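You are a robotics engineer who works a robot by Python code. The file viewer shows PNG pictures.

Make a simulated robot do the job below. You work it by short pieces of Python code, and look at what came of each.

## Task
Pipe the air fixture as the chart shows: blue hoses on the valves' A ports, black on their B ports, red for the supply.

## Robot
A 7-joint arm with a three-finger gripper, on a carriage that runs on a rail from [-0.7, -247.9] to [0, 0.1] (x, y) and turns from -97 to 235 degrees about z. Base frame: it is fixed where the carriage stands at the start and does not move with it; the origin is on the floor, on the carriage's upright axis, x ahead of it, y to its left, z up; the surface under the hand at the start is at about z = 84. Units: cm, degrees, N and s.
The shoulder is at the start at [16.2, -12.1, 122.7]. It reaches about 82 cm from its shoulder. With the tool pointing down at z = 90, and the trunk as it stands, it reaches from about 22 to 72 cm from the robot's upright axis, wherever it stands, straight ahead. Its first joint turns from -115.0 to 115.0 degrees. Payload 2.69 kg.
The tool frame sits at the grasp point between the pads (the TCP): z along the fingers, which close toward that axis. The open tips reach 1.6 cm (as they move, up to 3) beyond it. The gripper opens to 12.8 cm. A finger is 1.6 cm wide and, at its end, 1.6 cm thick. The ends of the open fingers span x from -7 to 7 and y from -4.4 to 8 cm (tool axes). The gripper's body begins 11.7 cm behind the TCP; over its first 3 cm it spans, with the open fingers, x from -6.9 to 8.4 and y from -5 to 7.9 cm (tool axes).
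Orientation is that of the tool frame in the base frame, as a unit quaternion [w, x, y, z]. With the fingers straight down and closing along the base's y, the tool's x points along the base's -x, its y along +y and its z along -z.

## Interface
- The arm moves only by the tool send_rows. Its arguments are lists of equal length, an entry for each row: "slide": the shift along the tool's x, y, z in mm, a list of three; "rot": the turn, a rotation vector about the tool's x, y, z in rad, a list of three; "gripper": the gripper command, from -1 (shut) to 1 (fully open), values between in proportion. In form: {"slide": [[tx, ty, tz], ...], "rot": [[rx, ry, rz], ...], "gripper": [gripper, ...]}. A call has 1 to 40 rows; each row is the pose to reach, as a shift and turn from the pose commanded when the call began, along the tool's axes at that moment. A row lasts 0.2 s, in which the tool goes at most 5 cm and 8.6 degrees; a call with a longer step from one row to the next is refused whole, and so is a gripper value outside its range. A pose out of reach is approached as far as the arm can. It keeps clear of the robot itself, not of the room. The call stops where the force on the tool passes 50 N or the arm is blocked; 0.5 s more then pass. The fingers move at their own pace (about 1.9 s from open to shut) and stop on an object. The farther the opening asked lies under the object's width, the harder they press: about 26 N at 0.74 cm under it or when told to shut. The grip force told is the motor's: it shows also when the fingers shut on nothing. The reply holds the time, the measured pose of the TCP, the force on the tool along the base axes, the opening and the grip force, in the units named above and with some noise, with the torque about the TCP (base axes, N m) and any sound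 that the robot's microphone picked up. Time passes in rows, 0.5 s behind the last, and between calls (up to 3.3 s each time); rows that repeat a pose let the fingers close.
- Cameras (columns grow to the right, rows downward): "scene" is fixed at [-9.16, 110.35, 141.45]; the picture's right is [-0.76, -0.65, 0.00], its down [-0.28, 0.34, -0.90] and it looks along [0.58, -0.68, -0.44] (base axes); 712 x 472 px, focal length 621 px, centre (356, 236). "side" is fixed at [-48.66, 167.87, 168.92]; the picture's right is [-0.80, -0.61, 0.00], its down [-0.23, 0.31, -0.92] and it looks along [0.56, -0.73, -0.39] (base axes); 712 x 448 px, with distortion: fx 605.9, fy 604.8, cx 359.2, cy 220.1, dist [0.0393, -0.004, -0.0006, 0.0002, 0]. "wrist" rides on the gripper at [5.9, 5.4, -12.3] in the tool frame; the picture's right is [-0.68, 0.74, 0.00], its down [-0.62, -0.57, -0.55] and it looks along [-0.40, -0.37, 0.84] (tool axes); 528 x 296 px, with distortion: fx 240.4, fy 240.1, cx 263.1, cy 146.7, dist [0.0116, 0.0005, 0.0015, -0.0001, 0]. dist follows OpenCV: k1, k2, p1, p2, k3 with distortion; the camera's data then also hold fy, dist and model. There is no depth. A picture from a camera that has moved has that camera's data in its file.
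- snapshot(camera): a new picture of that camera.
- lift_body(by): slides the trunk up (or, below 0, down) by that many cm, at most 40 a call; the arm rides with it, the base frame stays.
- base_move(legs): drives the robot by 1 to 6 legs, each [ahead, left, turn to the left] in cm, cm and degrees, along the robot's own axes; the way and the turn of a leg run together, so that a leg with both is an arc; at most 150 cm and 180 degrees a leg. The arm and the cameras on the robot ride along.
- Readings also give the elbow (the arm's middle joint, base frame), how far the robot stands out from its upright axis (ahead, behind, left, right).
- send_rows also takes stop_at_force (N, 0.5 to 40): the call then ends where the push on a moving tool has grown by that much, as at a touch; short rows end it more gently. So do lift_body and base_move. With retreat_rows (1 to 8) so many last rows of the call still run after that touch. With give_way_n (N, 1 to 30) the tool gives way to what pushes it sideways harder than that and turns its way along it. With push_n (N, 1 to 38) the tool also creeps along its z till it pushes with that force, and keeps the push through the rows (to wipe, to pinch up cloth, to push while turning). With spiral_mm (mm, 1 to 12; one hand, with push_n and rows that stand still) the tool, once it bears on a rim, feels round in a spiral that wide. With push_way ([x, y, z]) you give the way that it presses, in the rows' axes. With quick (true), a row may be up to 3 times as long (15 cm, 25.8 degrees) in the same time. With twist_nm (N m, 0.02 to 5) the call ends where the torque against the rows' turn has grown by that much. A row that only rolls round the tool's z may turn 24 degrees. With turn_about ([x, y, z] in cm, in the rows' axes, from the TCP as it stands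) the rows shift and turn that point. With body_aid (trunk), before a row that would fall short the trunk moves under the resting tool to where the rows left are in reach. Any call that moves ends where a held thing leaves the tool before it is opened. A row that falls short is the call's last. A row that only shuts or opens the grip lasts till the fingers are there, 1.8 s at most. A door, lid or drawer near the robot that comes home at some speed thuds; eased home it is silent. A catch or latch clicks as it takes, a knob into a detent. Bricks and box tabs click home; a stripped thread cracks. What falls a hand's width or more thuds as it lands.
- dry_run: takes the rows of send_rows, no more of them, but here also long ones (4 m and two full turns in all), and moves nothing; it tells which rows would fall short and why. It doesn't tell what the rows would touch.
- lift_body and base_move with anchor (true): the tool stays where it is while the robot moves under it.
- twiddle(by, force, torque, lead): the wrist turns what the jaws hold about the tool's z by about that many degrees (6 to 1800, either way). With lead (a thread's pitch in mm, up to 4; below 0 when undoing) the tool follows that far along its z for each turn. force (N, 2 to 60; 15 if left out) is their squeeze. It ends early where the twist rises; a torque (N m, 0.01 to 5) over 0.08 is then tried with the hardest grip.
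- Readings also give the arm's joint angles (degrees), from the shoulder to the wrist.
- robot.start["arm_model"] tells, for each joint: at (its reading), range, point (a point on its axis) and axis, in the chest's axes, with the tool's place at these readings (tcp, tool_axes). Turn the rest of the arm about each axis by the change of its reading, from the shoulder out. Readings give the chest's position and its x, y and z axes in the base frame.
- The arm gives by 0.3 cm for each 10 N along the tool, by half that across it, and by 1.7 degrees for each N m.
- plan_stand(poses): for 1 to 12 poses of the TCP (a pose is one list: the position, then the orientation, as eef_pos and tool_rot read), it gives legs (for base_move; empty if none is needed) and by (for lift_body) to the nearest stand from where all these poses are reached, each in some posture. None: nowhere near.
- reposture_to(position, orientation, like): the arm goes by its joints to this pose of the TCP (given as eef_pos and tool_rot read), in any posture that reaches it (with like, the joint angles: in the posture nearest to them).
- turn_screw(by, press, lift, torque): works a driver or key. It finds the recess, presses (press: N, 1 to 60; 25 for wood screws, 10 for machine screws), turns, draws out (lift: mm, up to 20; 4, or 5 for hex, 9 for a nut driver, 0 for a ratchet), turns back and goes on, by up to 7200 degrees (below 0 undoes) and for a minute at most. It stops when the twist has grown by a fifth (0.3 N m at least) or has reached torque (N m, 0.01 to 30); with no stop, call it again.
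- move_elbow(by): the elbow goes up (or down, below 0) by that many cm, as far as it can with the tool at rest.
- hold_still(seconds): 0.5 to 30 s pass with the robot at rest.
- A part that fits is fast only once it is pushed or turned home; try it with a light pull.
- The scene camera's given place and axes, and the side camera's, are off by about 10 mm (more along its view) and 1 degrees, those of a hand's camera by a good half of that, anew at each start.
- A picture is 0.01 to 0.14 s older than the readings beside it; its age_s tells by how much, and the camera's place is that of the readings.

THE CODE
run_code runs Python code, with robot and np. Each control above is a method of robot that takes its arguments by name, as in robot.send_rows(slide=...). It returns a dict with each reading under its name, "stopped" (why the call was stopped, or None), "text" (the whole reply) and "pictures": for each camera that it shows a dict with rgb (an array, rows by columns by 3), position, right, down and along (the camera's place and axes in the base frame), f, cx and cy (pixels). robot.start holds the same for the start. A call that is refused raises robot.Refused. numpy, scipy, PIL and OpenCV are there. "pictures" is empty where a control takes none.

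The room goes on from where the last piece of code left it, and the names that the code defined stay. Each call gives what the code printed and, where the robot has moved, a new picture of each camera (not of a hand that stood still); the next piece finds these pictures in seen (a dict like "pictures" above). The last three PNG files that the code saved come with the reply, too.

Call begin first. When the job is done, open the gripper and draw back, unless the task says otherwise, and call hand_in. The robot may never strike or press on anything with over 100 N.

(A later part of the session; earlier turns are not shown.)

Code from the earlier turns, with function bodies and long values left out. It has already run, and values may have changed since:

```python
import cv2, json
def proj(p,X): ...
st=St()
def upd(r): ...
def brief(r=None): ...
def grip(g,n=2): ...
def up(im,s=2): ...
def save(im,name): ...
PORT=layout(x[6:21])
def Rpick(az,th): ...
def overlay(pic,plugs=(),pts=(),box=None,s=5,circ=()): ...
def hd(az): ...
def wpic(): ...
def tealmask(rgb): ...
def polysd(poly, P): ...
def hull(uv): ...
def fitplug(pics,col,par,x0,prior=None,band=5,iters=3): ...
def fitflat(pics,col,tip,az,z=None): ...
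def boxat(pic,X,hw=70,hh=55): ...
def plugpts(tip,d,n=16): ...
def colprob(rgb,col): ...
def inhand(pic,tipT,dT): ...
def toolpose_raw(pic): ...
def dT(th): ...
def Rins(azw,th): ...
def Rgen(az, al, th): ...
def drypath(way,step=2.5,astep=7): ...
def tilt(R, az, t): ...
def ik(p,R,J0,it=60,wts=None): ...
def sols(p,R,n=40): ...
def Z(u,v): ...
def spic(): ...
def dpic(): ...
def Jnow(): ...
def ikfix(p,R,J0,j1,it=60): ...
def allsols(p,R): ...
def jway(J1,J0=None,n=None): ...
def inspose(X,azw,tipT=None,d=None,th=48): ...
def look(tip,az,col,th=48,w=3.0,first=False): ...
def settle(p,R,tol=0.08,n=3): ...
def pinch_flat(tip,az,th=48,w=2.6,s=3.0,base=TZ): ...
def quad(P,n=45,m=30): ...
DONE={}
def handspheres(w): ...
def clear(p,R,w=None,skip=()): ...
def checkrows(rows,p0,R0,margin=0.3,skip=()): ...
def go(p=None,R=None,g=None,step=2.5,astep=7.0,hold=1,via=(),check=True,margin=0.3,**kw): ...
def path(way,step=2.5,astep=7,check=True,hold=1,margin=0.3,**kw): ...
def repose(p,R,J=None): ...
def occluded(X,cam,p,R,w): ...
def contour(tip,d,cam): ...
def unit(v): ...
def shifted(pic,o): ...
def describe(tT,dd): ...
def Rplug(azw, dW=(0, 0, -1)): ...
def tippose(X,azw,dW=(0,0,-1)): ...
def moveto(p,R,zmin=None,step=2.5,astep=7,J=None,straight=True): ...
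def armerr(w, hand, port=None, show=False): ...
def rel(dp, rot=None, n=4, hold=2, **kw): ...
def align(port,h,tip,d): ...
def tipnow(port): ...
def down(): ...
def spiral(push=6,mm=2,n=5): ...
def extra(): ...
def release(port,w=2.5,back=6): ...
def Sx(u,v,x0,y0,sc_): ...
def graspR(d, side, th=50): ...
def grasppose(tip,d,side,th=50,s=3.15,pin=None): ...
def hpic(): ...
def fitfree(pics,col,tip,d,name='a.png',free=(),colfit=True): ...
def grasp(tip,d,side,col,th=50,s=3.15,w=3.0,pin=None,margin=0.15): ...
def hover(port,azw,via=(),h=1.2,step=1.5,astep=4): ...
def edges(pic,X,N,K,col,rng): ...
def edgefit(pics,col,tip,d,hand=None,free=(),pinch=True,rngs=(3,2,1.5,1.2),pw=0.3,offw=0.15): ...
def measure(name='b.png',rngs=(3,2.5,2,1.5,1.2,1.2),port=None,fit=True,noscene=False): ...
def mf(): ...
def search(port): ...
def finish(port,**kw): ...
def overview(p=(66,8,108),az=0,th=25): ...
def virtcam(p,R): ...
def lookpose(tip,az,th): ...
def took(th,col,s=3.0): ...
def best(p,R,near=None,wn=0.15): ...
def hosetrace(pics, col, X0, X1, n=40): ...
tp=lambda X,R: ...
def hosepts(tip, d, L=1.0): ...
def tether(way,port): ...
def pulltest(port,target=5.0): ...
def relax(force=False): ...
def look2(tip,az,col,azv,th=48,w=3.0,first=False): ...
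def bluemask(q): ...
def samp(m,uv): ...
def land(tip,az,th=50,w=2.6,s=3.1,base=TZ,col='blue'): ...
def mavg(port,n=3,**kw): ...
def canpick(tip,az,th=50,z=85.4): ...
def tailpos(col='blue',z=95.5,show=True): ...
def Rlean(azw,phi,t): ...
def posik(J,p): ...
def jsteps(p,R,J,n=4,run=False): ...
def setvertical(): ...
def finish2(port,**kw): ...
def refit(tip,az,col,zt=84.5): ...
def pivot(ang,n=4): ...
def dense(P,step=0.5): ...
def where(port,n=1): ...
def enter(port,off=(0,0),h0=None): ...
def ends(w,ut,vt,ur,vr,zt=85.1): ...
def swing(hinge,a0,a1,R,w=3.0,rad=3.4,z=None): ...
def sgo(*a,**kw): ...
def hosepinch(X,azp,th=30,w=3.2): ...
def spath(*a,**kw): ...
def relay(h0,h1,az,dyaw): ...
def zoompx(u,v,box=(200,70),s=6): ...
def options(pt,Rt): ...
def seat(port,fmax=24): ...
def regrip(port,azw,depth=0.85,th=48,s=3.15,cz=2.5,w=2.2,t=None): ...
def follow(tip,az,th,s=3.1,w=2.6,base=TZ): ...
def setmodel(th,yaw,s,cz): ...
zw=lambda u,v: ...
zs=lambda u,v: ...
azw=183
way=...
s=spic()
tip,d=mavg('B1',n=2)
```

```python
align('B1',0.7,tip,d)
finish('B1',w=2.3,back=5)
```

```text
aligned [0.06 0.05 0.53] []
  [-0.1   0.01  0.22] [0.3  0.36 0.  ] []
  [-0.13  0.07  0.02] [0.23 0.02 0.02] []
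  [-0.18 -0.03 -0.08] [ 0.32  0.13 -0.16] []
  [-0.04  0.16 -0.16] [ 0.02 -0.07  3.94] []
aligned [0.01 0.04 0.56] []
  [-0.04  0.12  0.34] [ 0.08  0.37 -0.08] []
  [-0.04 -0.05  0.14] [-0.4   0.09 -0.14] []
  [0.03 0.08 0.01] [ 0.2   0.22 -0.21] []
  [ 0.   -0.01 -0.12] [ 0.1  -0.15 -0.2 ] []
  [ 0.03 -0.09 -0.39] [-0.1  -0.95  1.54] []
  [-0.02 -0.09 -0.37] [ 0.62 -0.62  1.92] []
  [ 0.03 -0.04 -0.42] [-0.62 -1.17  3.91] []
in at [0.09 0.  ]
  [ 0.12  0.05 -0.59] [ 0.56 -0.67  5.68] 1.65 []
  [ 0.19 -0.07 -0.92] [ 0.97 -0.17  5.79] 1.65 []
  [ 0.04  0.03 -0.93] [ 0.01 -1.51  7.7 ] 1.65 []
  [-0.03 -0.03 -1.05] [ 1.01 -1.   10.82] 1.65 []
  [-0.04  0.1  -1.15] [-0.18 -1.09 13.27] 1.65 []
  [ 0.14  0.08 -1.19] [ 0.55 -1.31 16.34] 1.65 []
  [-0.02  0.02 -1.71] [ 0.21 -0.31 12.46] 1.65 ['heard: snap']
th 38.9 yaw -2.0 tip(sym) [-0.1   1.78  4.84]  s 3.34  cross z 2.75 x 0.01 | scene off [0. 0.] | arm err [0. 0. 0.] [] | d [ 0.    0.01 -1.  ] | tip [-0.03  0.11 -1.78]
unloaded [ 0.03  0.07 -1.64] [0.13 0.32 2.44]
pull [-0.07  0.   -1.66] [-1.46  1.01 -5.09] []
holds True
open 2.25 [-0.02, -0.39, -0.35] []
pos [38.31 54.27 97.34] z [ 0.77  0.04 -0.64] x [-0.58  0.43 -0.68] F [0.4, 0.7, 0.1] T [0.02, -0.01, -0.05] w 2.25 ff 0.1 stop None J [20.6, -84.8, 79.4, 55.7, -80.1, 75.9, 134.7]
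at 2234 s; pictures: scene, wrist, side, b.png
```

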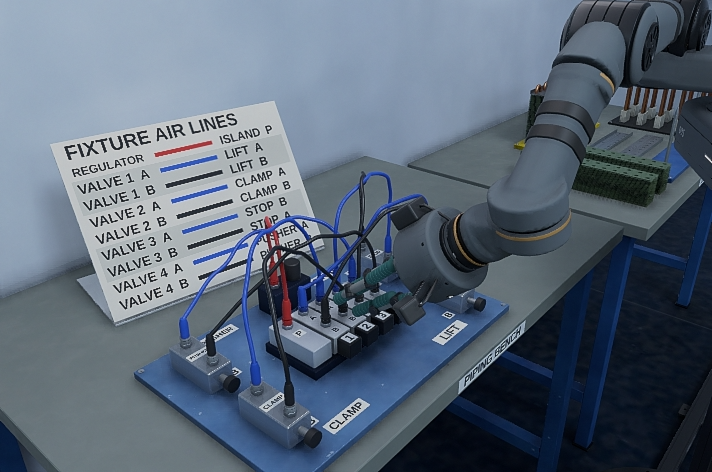

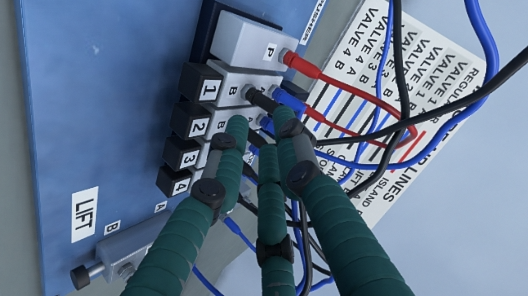

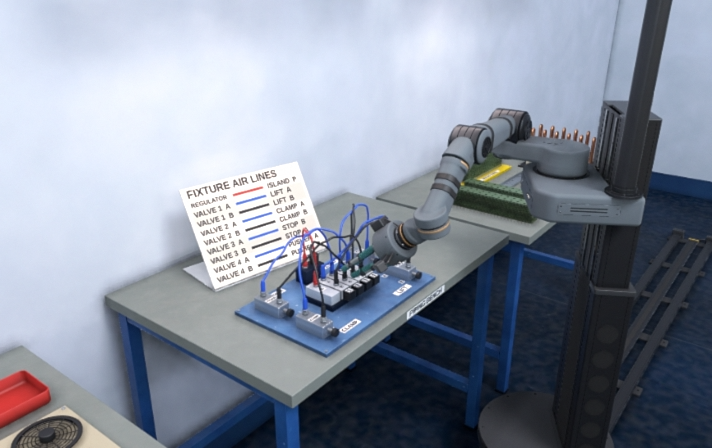

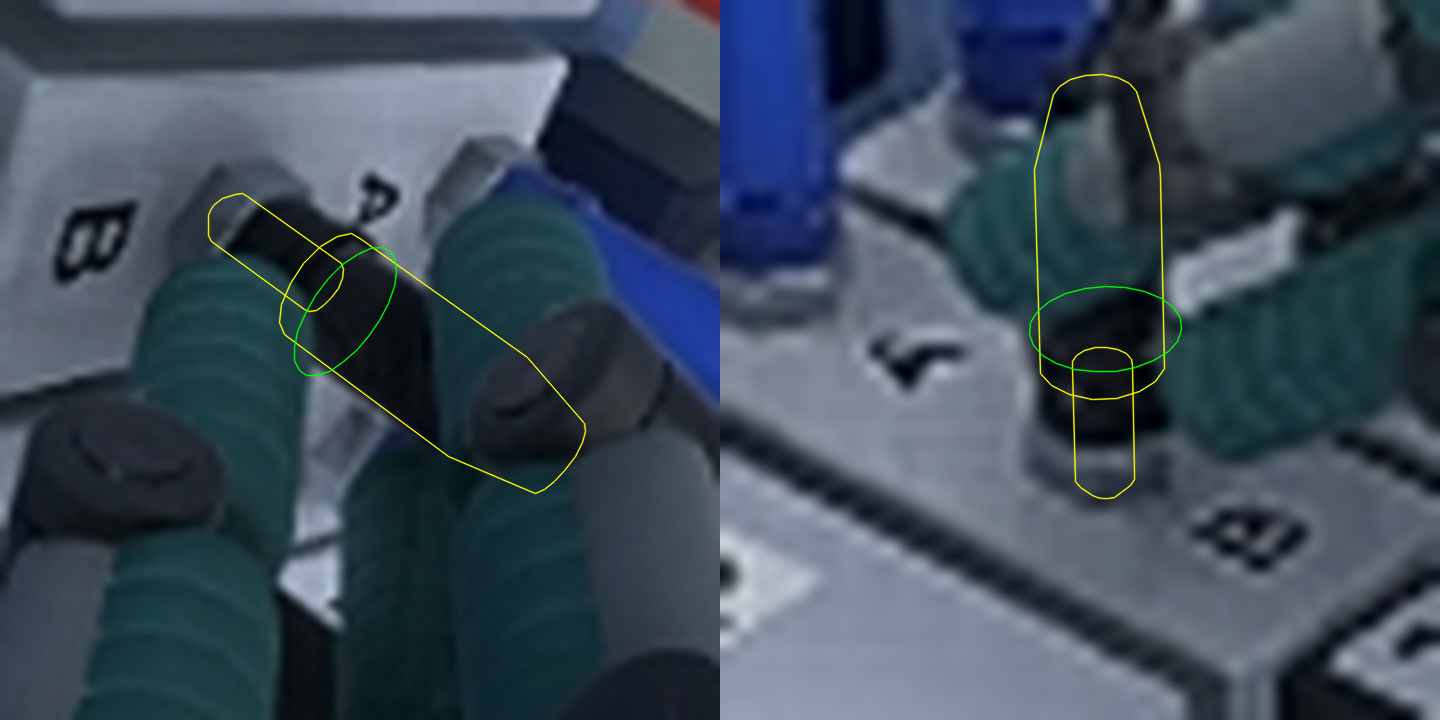

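```python
sgo(st.p-8*st.R[:,2],step=1,stop_at_force=4); w1=hpic()
way=[(np.array([27,48,114.]),Rpick(185,-35))]
print(drypath(way,2,5)[:200]); spath(way,step=1.5,astep=4,hold=3); w2=hpic(); brief()
way=[(np.array([33,25,118.]),Rpick(190,0))]
print(drypath(way,2,5)[:200]); spath(way,step=1.8,astep=4,hold=3); brief()
s=spic()
save(up(s['rgb'][160:460,150:510],4),'a.png'); save(up(w1['rgb'][:,40:480],3),'b.png'); save(up(w2['rgb'][:,40:480],3),'c.png')
```

```text
every row is in reach
pos [ 27.09  48.14 113.97] z [ 0.58  0.05 -0.81] x [-0.75  0.43 -0.51] F [0.1, 0.1, 0.1] T [0.02, 0.02, 0.02] w 2.25 ff 0.0 stop None J [29.9, -102.3, 45.3, 73.7, -61.7, 84.6, 119.0]
every row is in reach
pos [ 32.84  25.12 118.13] z [ 0.    0.01 -1.  ] x [-0.94  0.34  0.  ] F [0.3, -0.7, 0.1] T [0.01, 0.06, 0.0] w 2.25 ff 0.2 stop None J [63.6, -97.6, 16.8, 100.8, -20.3, 73.3, 64.2]
at 2244 s; pictures: scene, wrist, side, a.png, b.png, c.png
```

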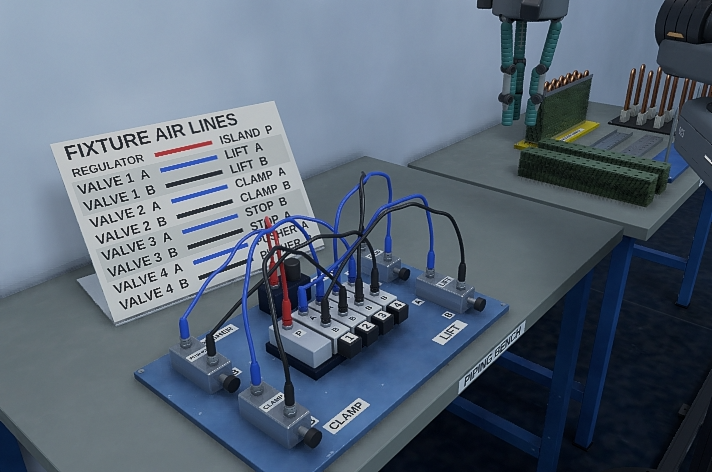

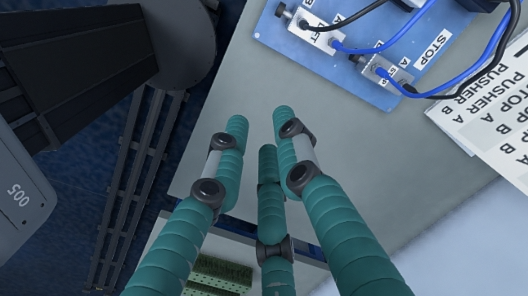

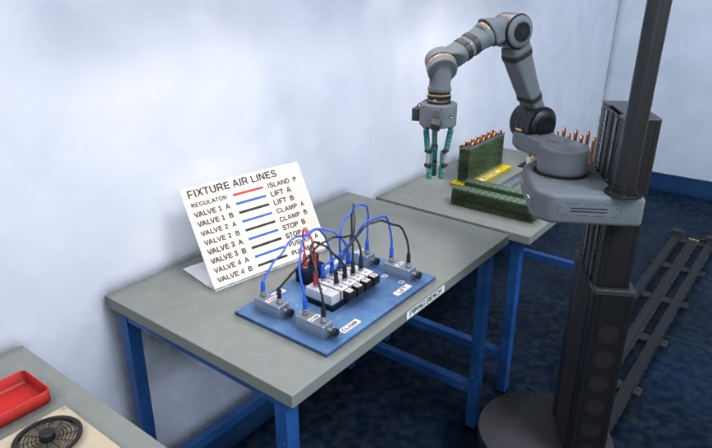

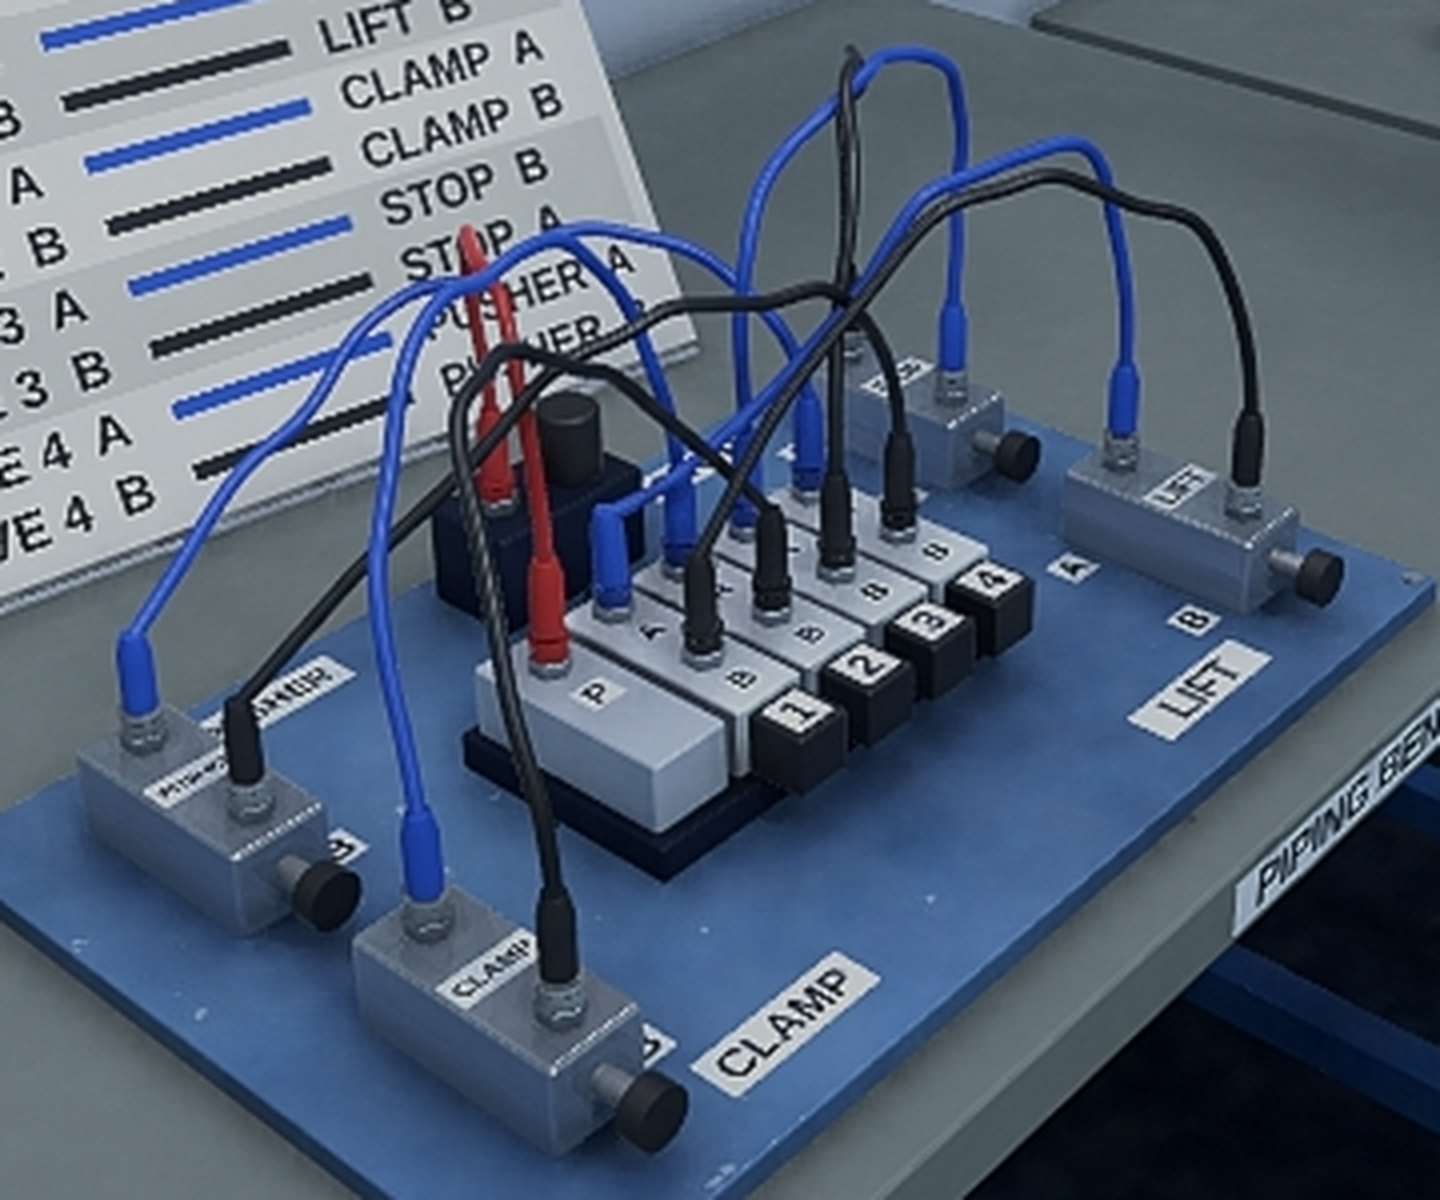

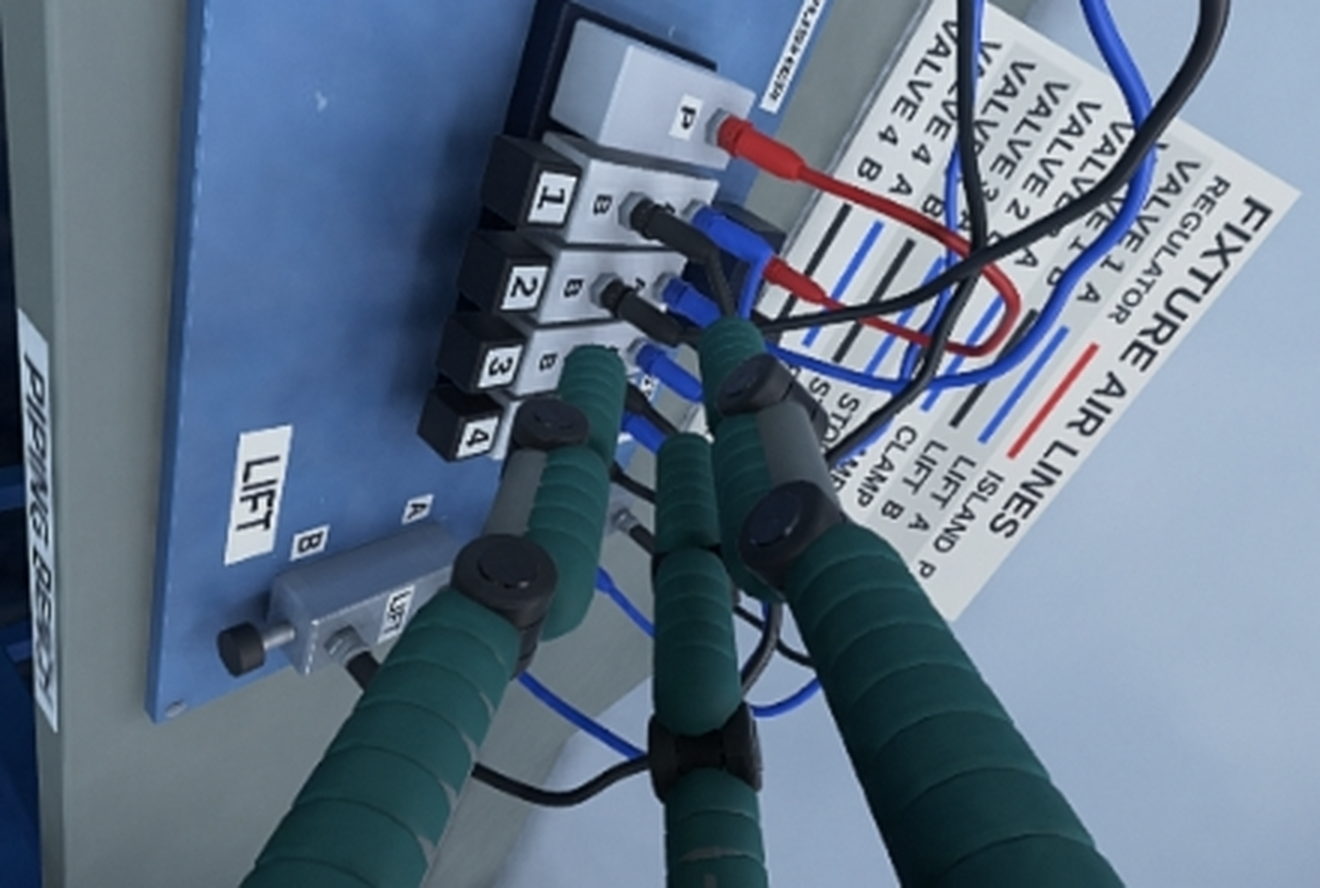

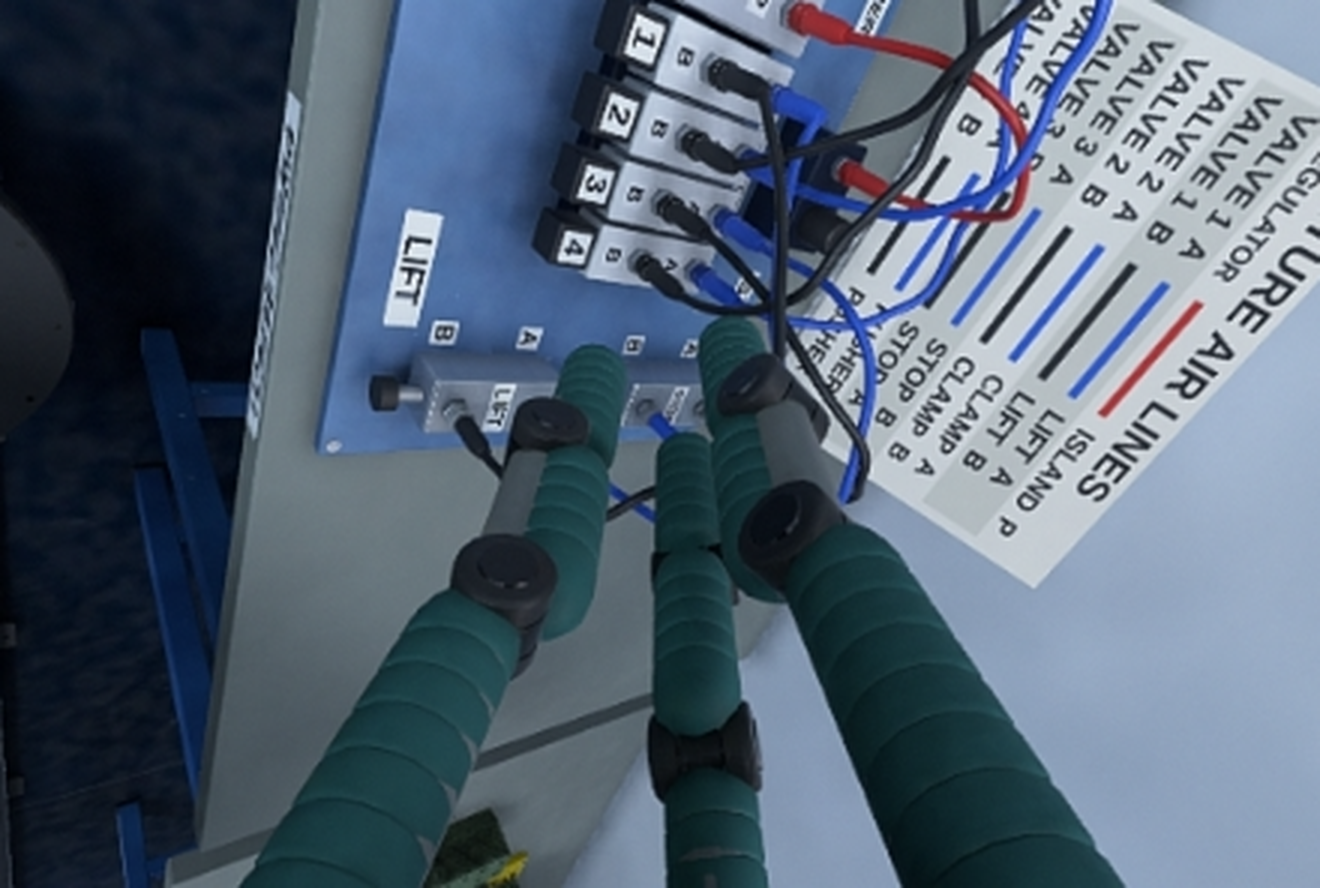

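```python
way=[(np.array([42,5,118.]),Rpick(190,0))]
print(drypath(way,2,5)[:200]); spath(way,step=2,astep=4,hold=2)
grip(1,4); upd(robot.hold_still(seconds=10)); brief(); print(st.r['text'][-200:]); print(DONE)
s=spic()
ims=[]
for n in PORT:
    u,v=proj(s,(PORT[n]+[0,0,1])[None])[0]; u=int(u);v=int(v)
    im=up(s['rgb'][v-16:v+16,u-11:u+11],7).copy(); cv2.putText(im,n,(3,18),cv2.FONT_HERSHEY_SIMPLEX,0.6,(255,255,0),2); ims.append(im)
save(np.vstack([np.hstack(ims[:9]),np.hstack(ims[9:18])]),'a.png')
```

```text
every row is in reach
pos [ 41.95   4.89 117.84] z [-0. -0. -1.] x [-0.94  0.34  0.  ] F [-0.3, -0.6, 0.6] T [0.0, 0.03, 0.03] w 12.79 ff 0.1 stop None J [81.9, -79.4, 11.0, 109.8, -19.4, 69.9, 28.8]
15, 30.7]
stands out: [46.1, 147.5, 24.5, 237.4]
chest position: [0.02, -0.17, 127.19]
chest axes: [[0.8616, 0.5075, 0.0], [-0.5075, 0.8616, 0.0], [0.0, 0.0, 1.0]]
stops so far: 2, the hardest at 63 N
{'REG': 'red', 'P': 'red', 'A4': 'blue', 'UA': 'blue', 'SB': 'blue', 'A3': 'blue', 'A2': 'blue', 'CA': 'blue', 'SA': 'black', 'B3': 'black', 'LA': 'blue', 'A1': 'blue', 'B4': 'black', 'UB': 'black', 'CB': 'black', 'B2': 'black', 'LB': 'black', 'B1': 'black'}
at 2259 s; pictures: scene, wrist, side, a.png
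```

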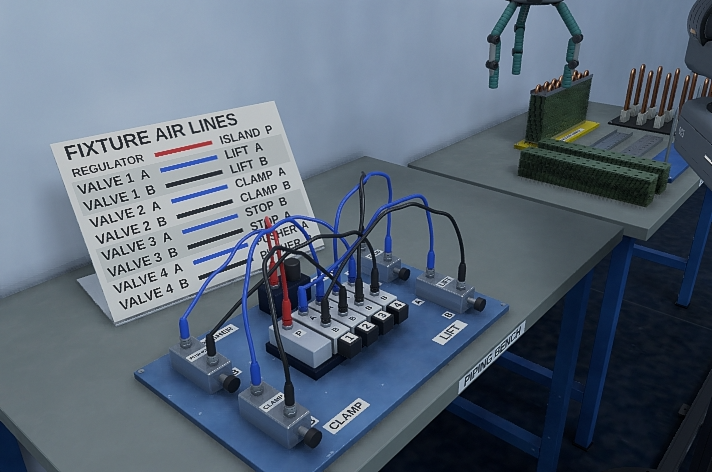

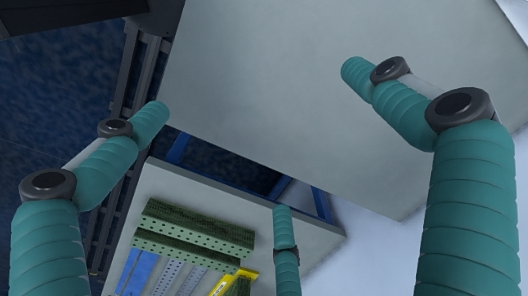

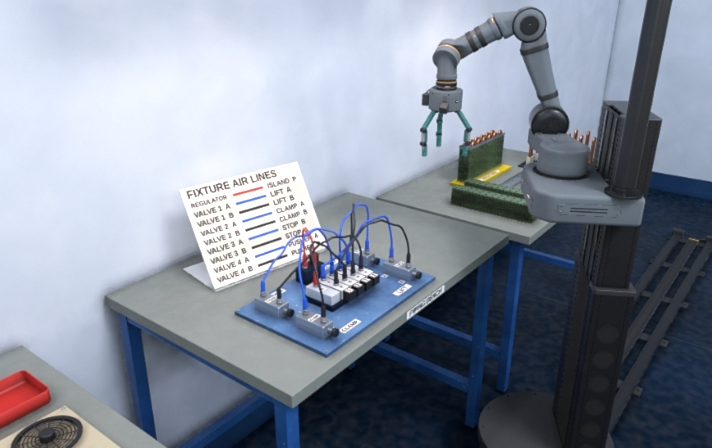

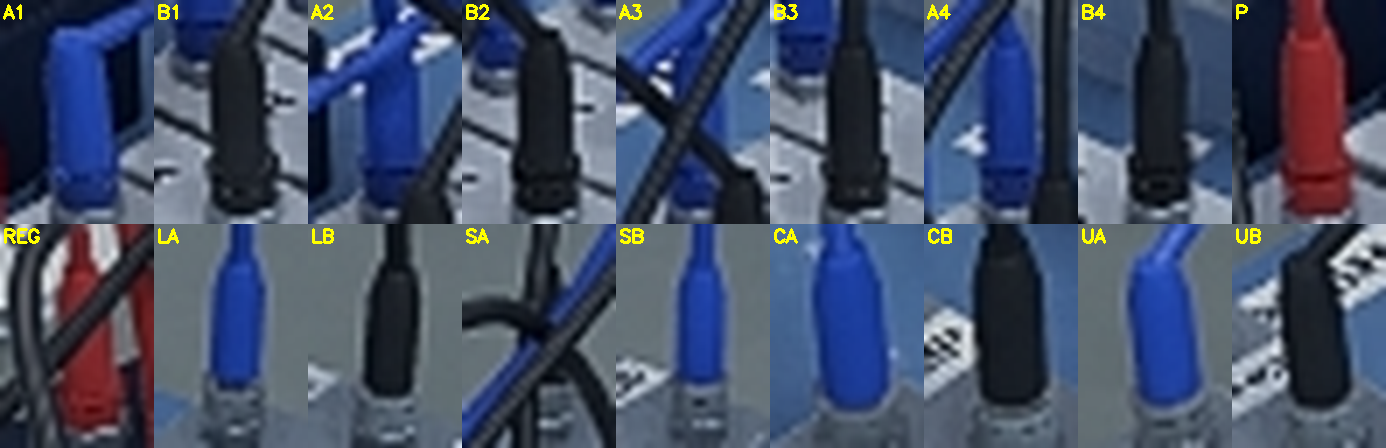

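Request:
hand_in()

```text
Handed in.
```

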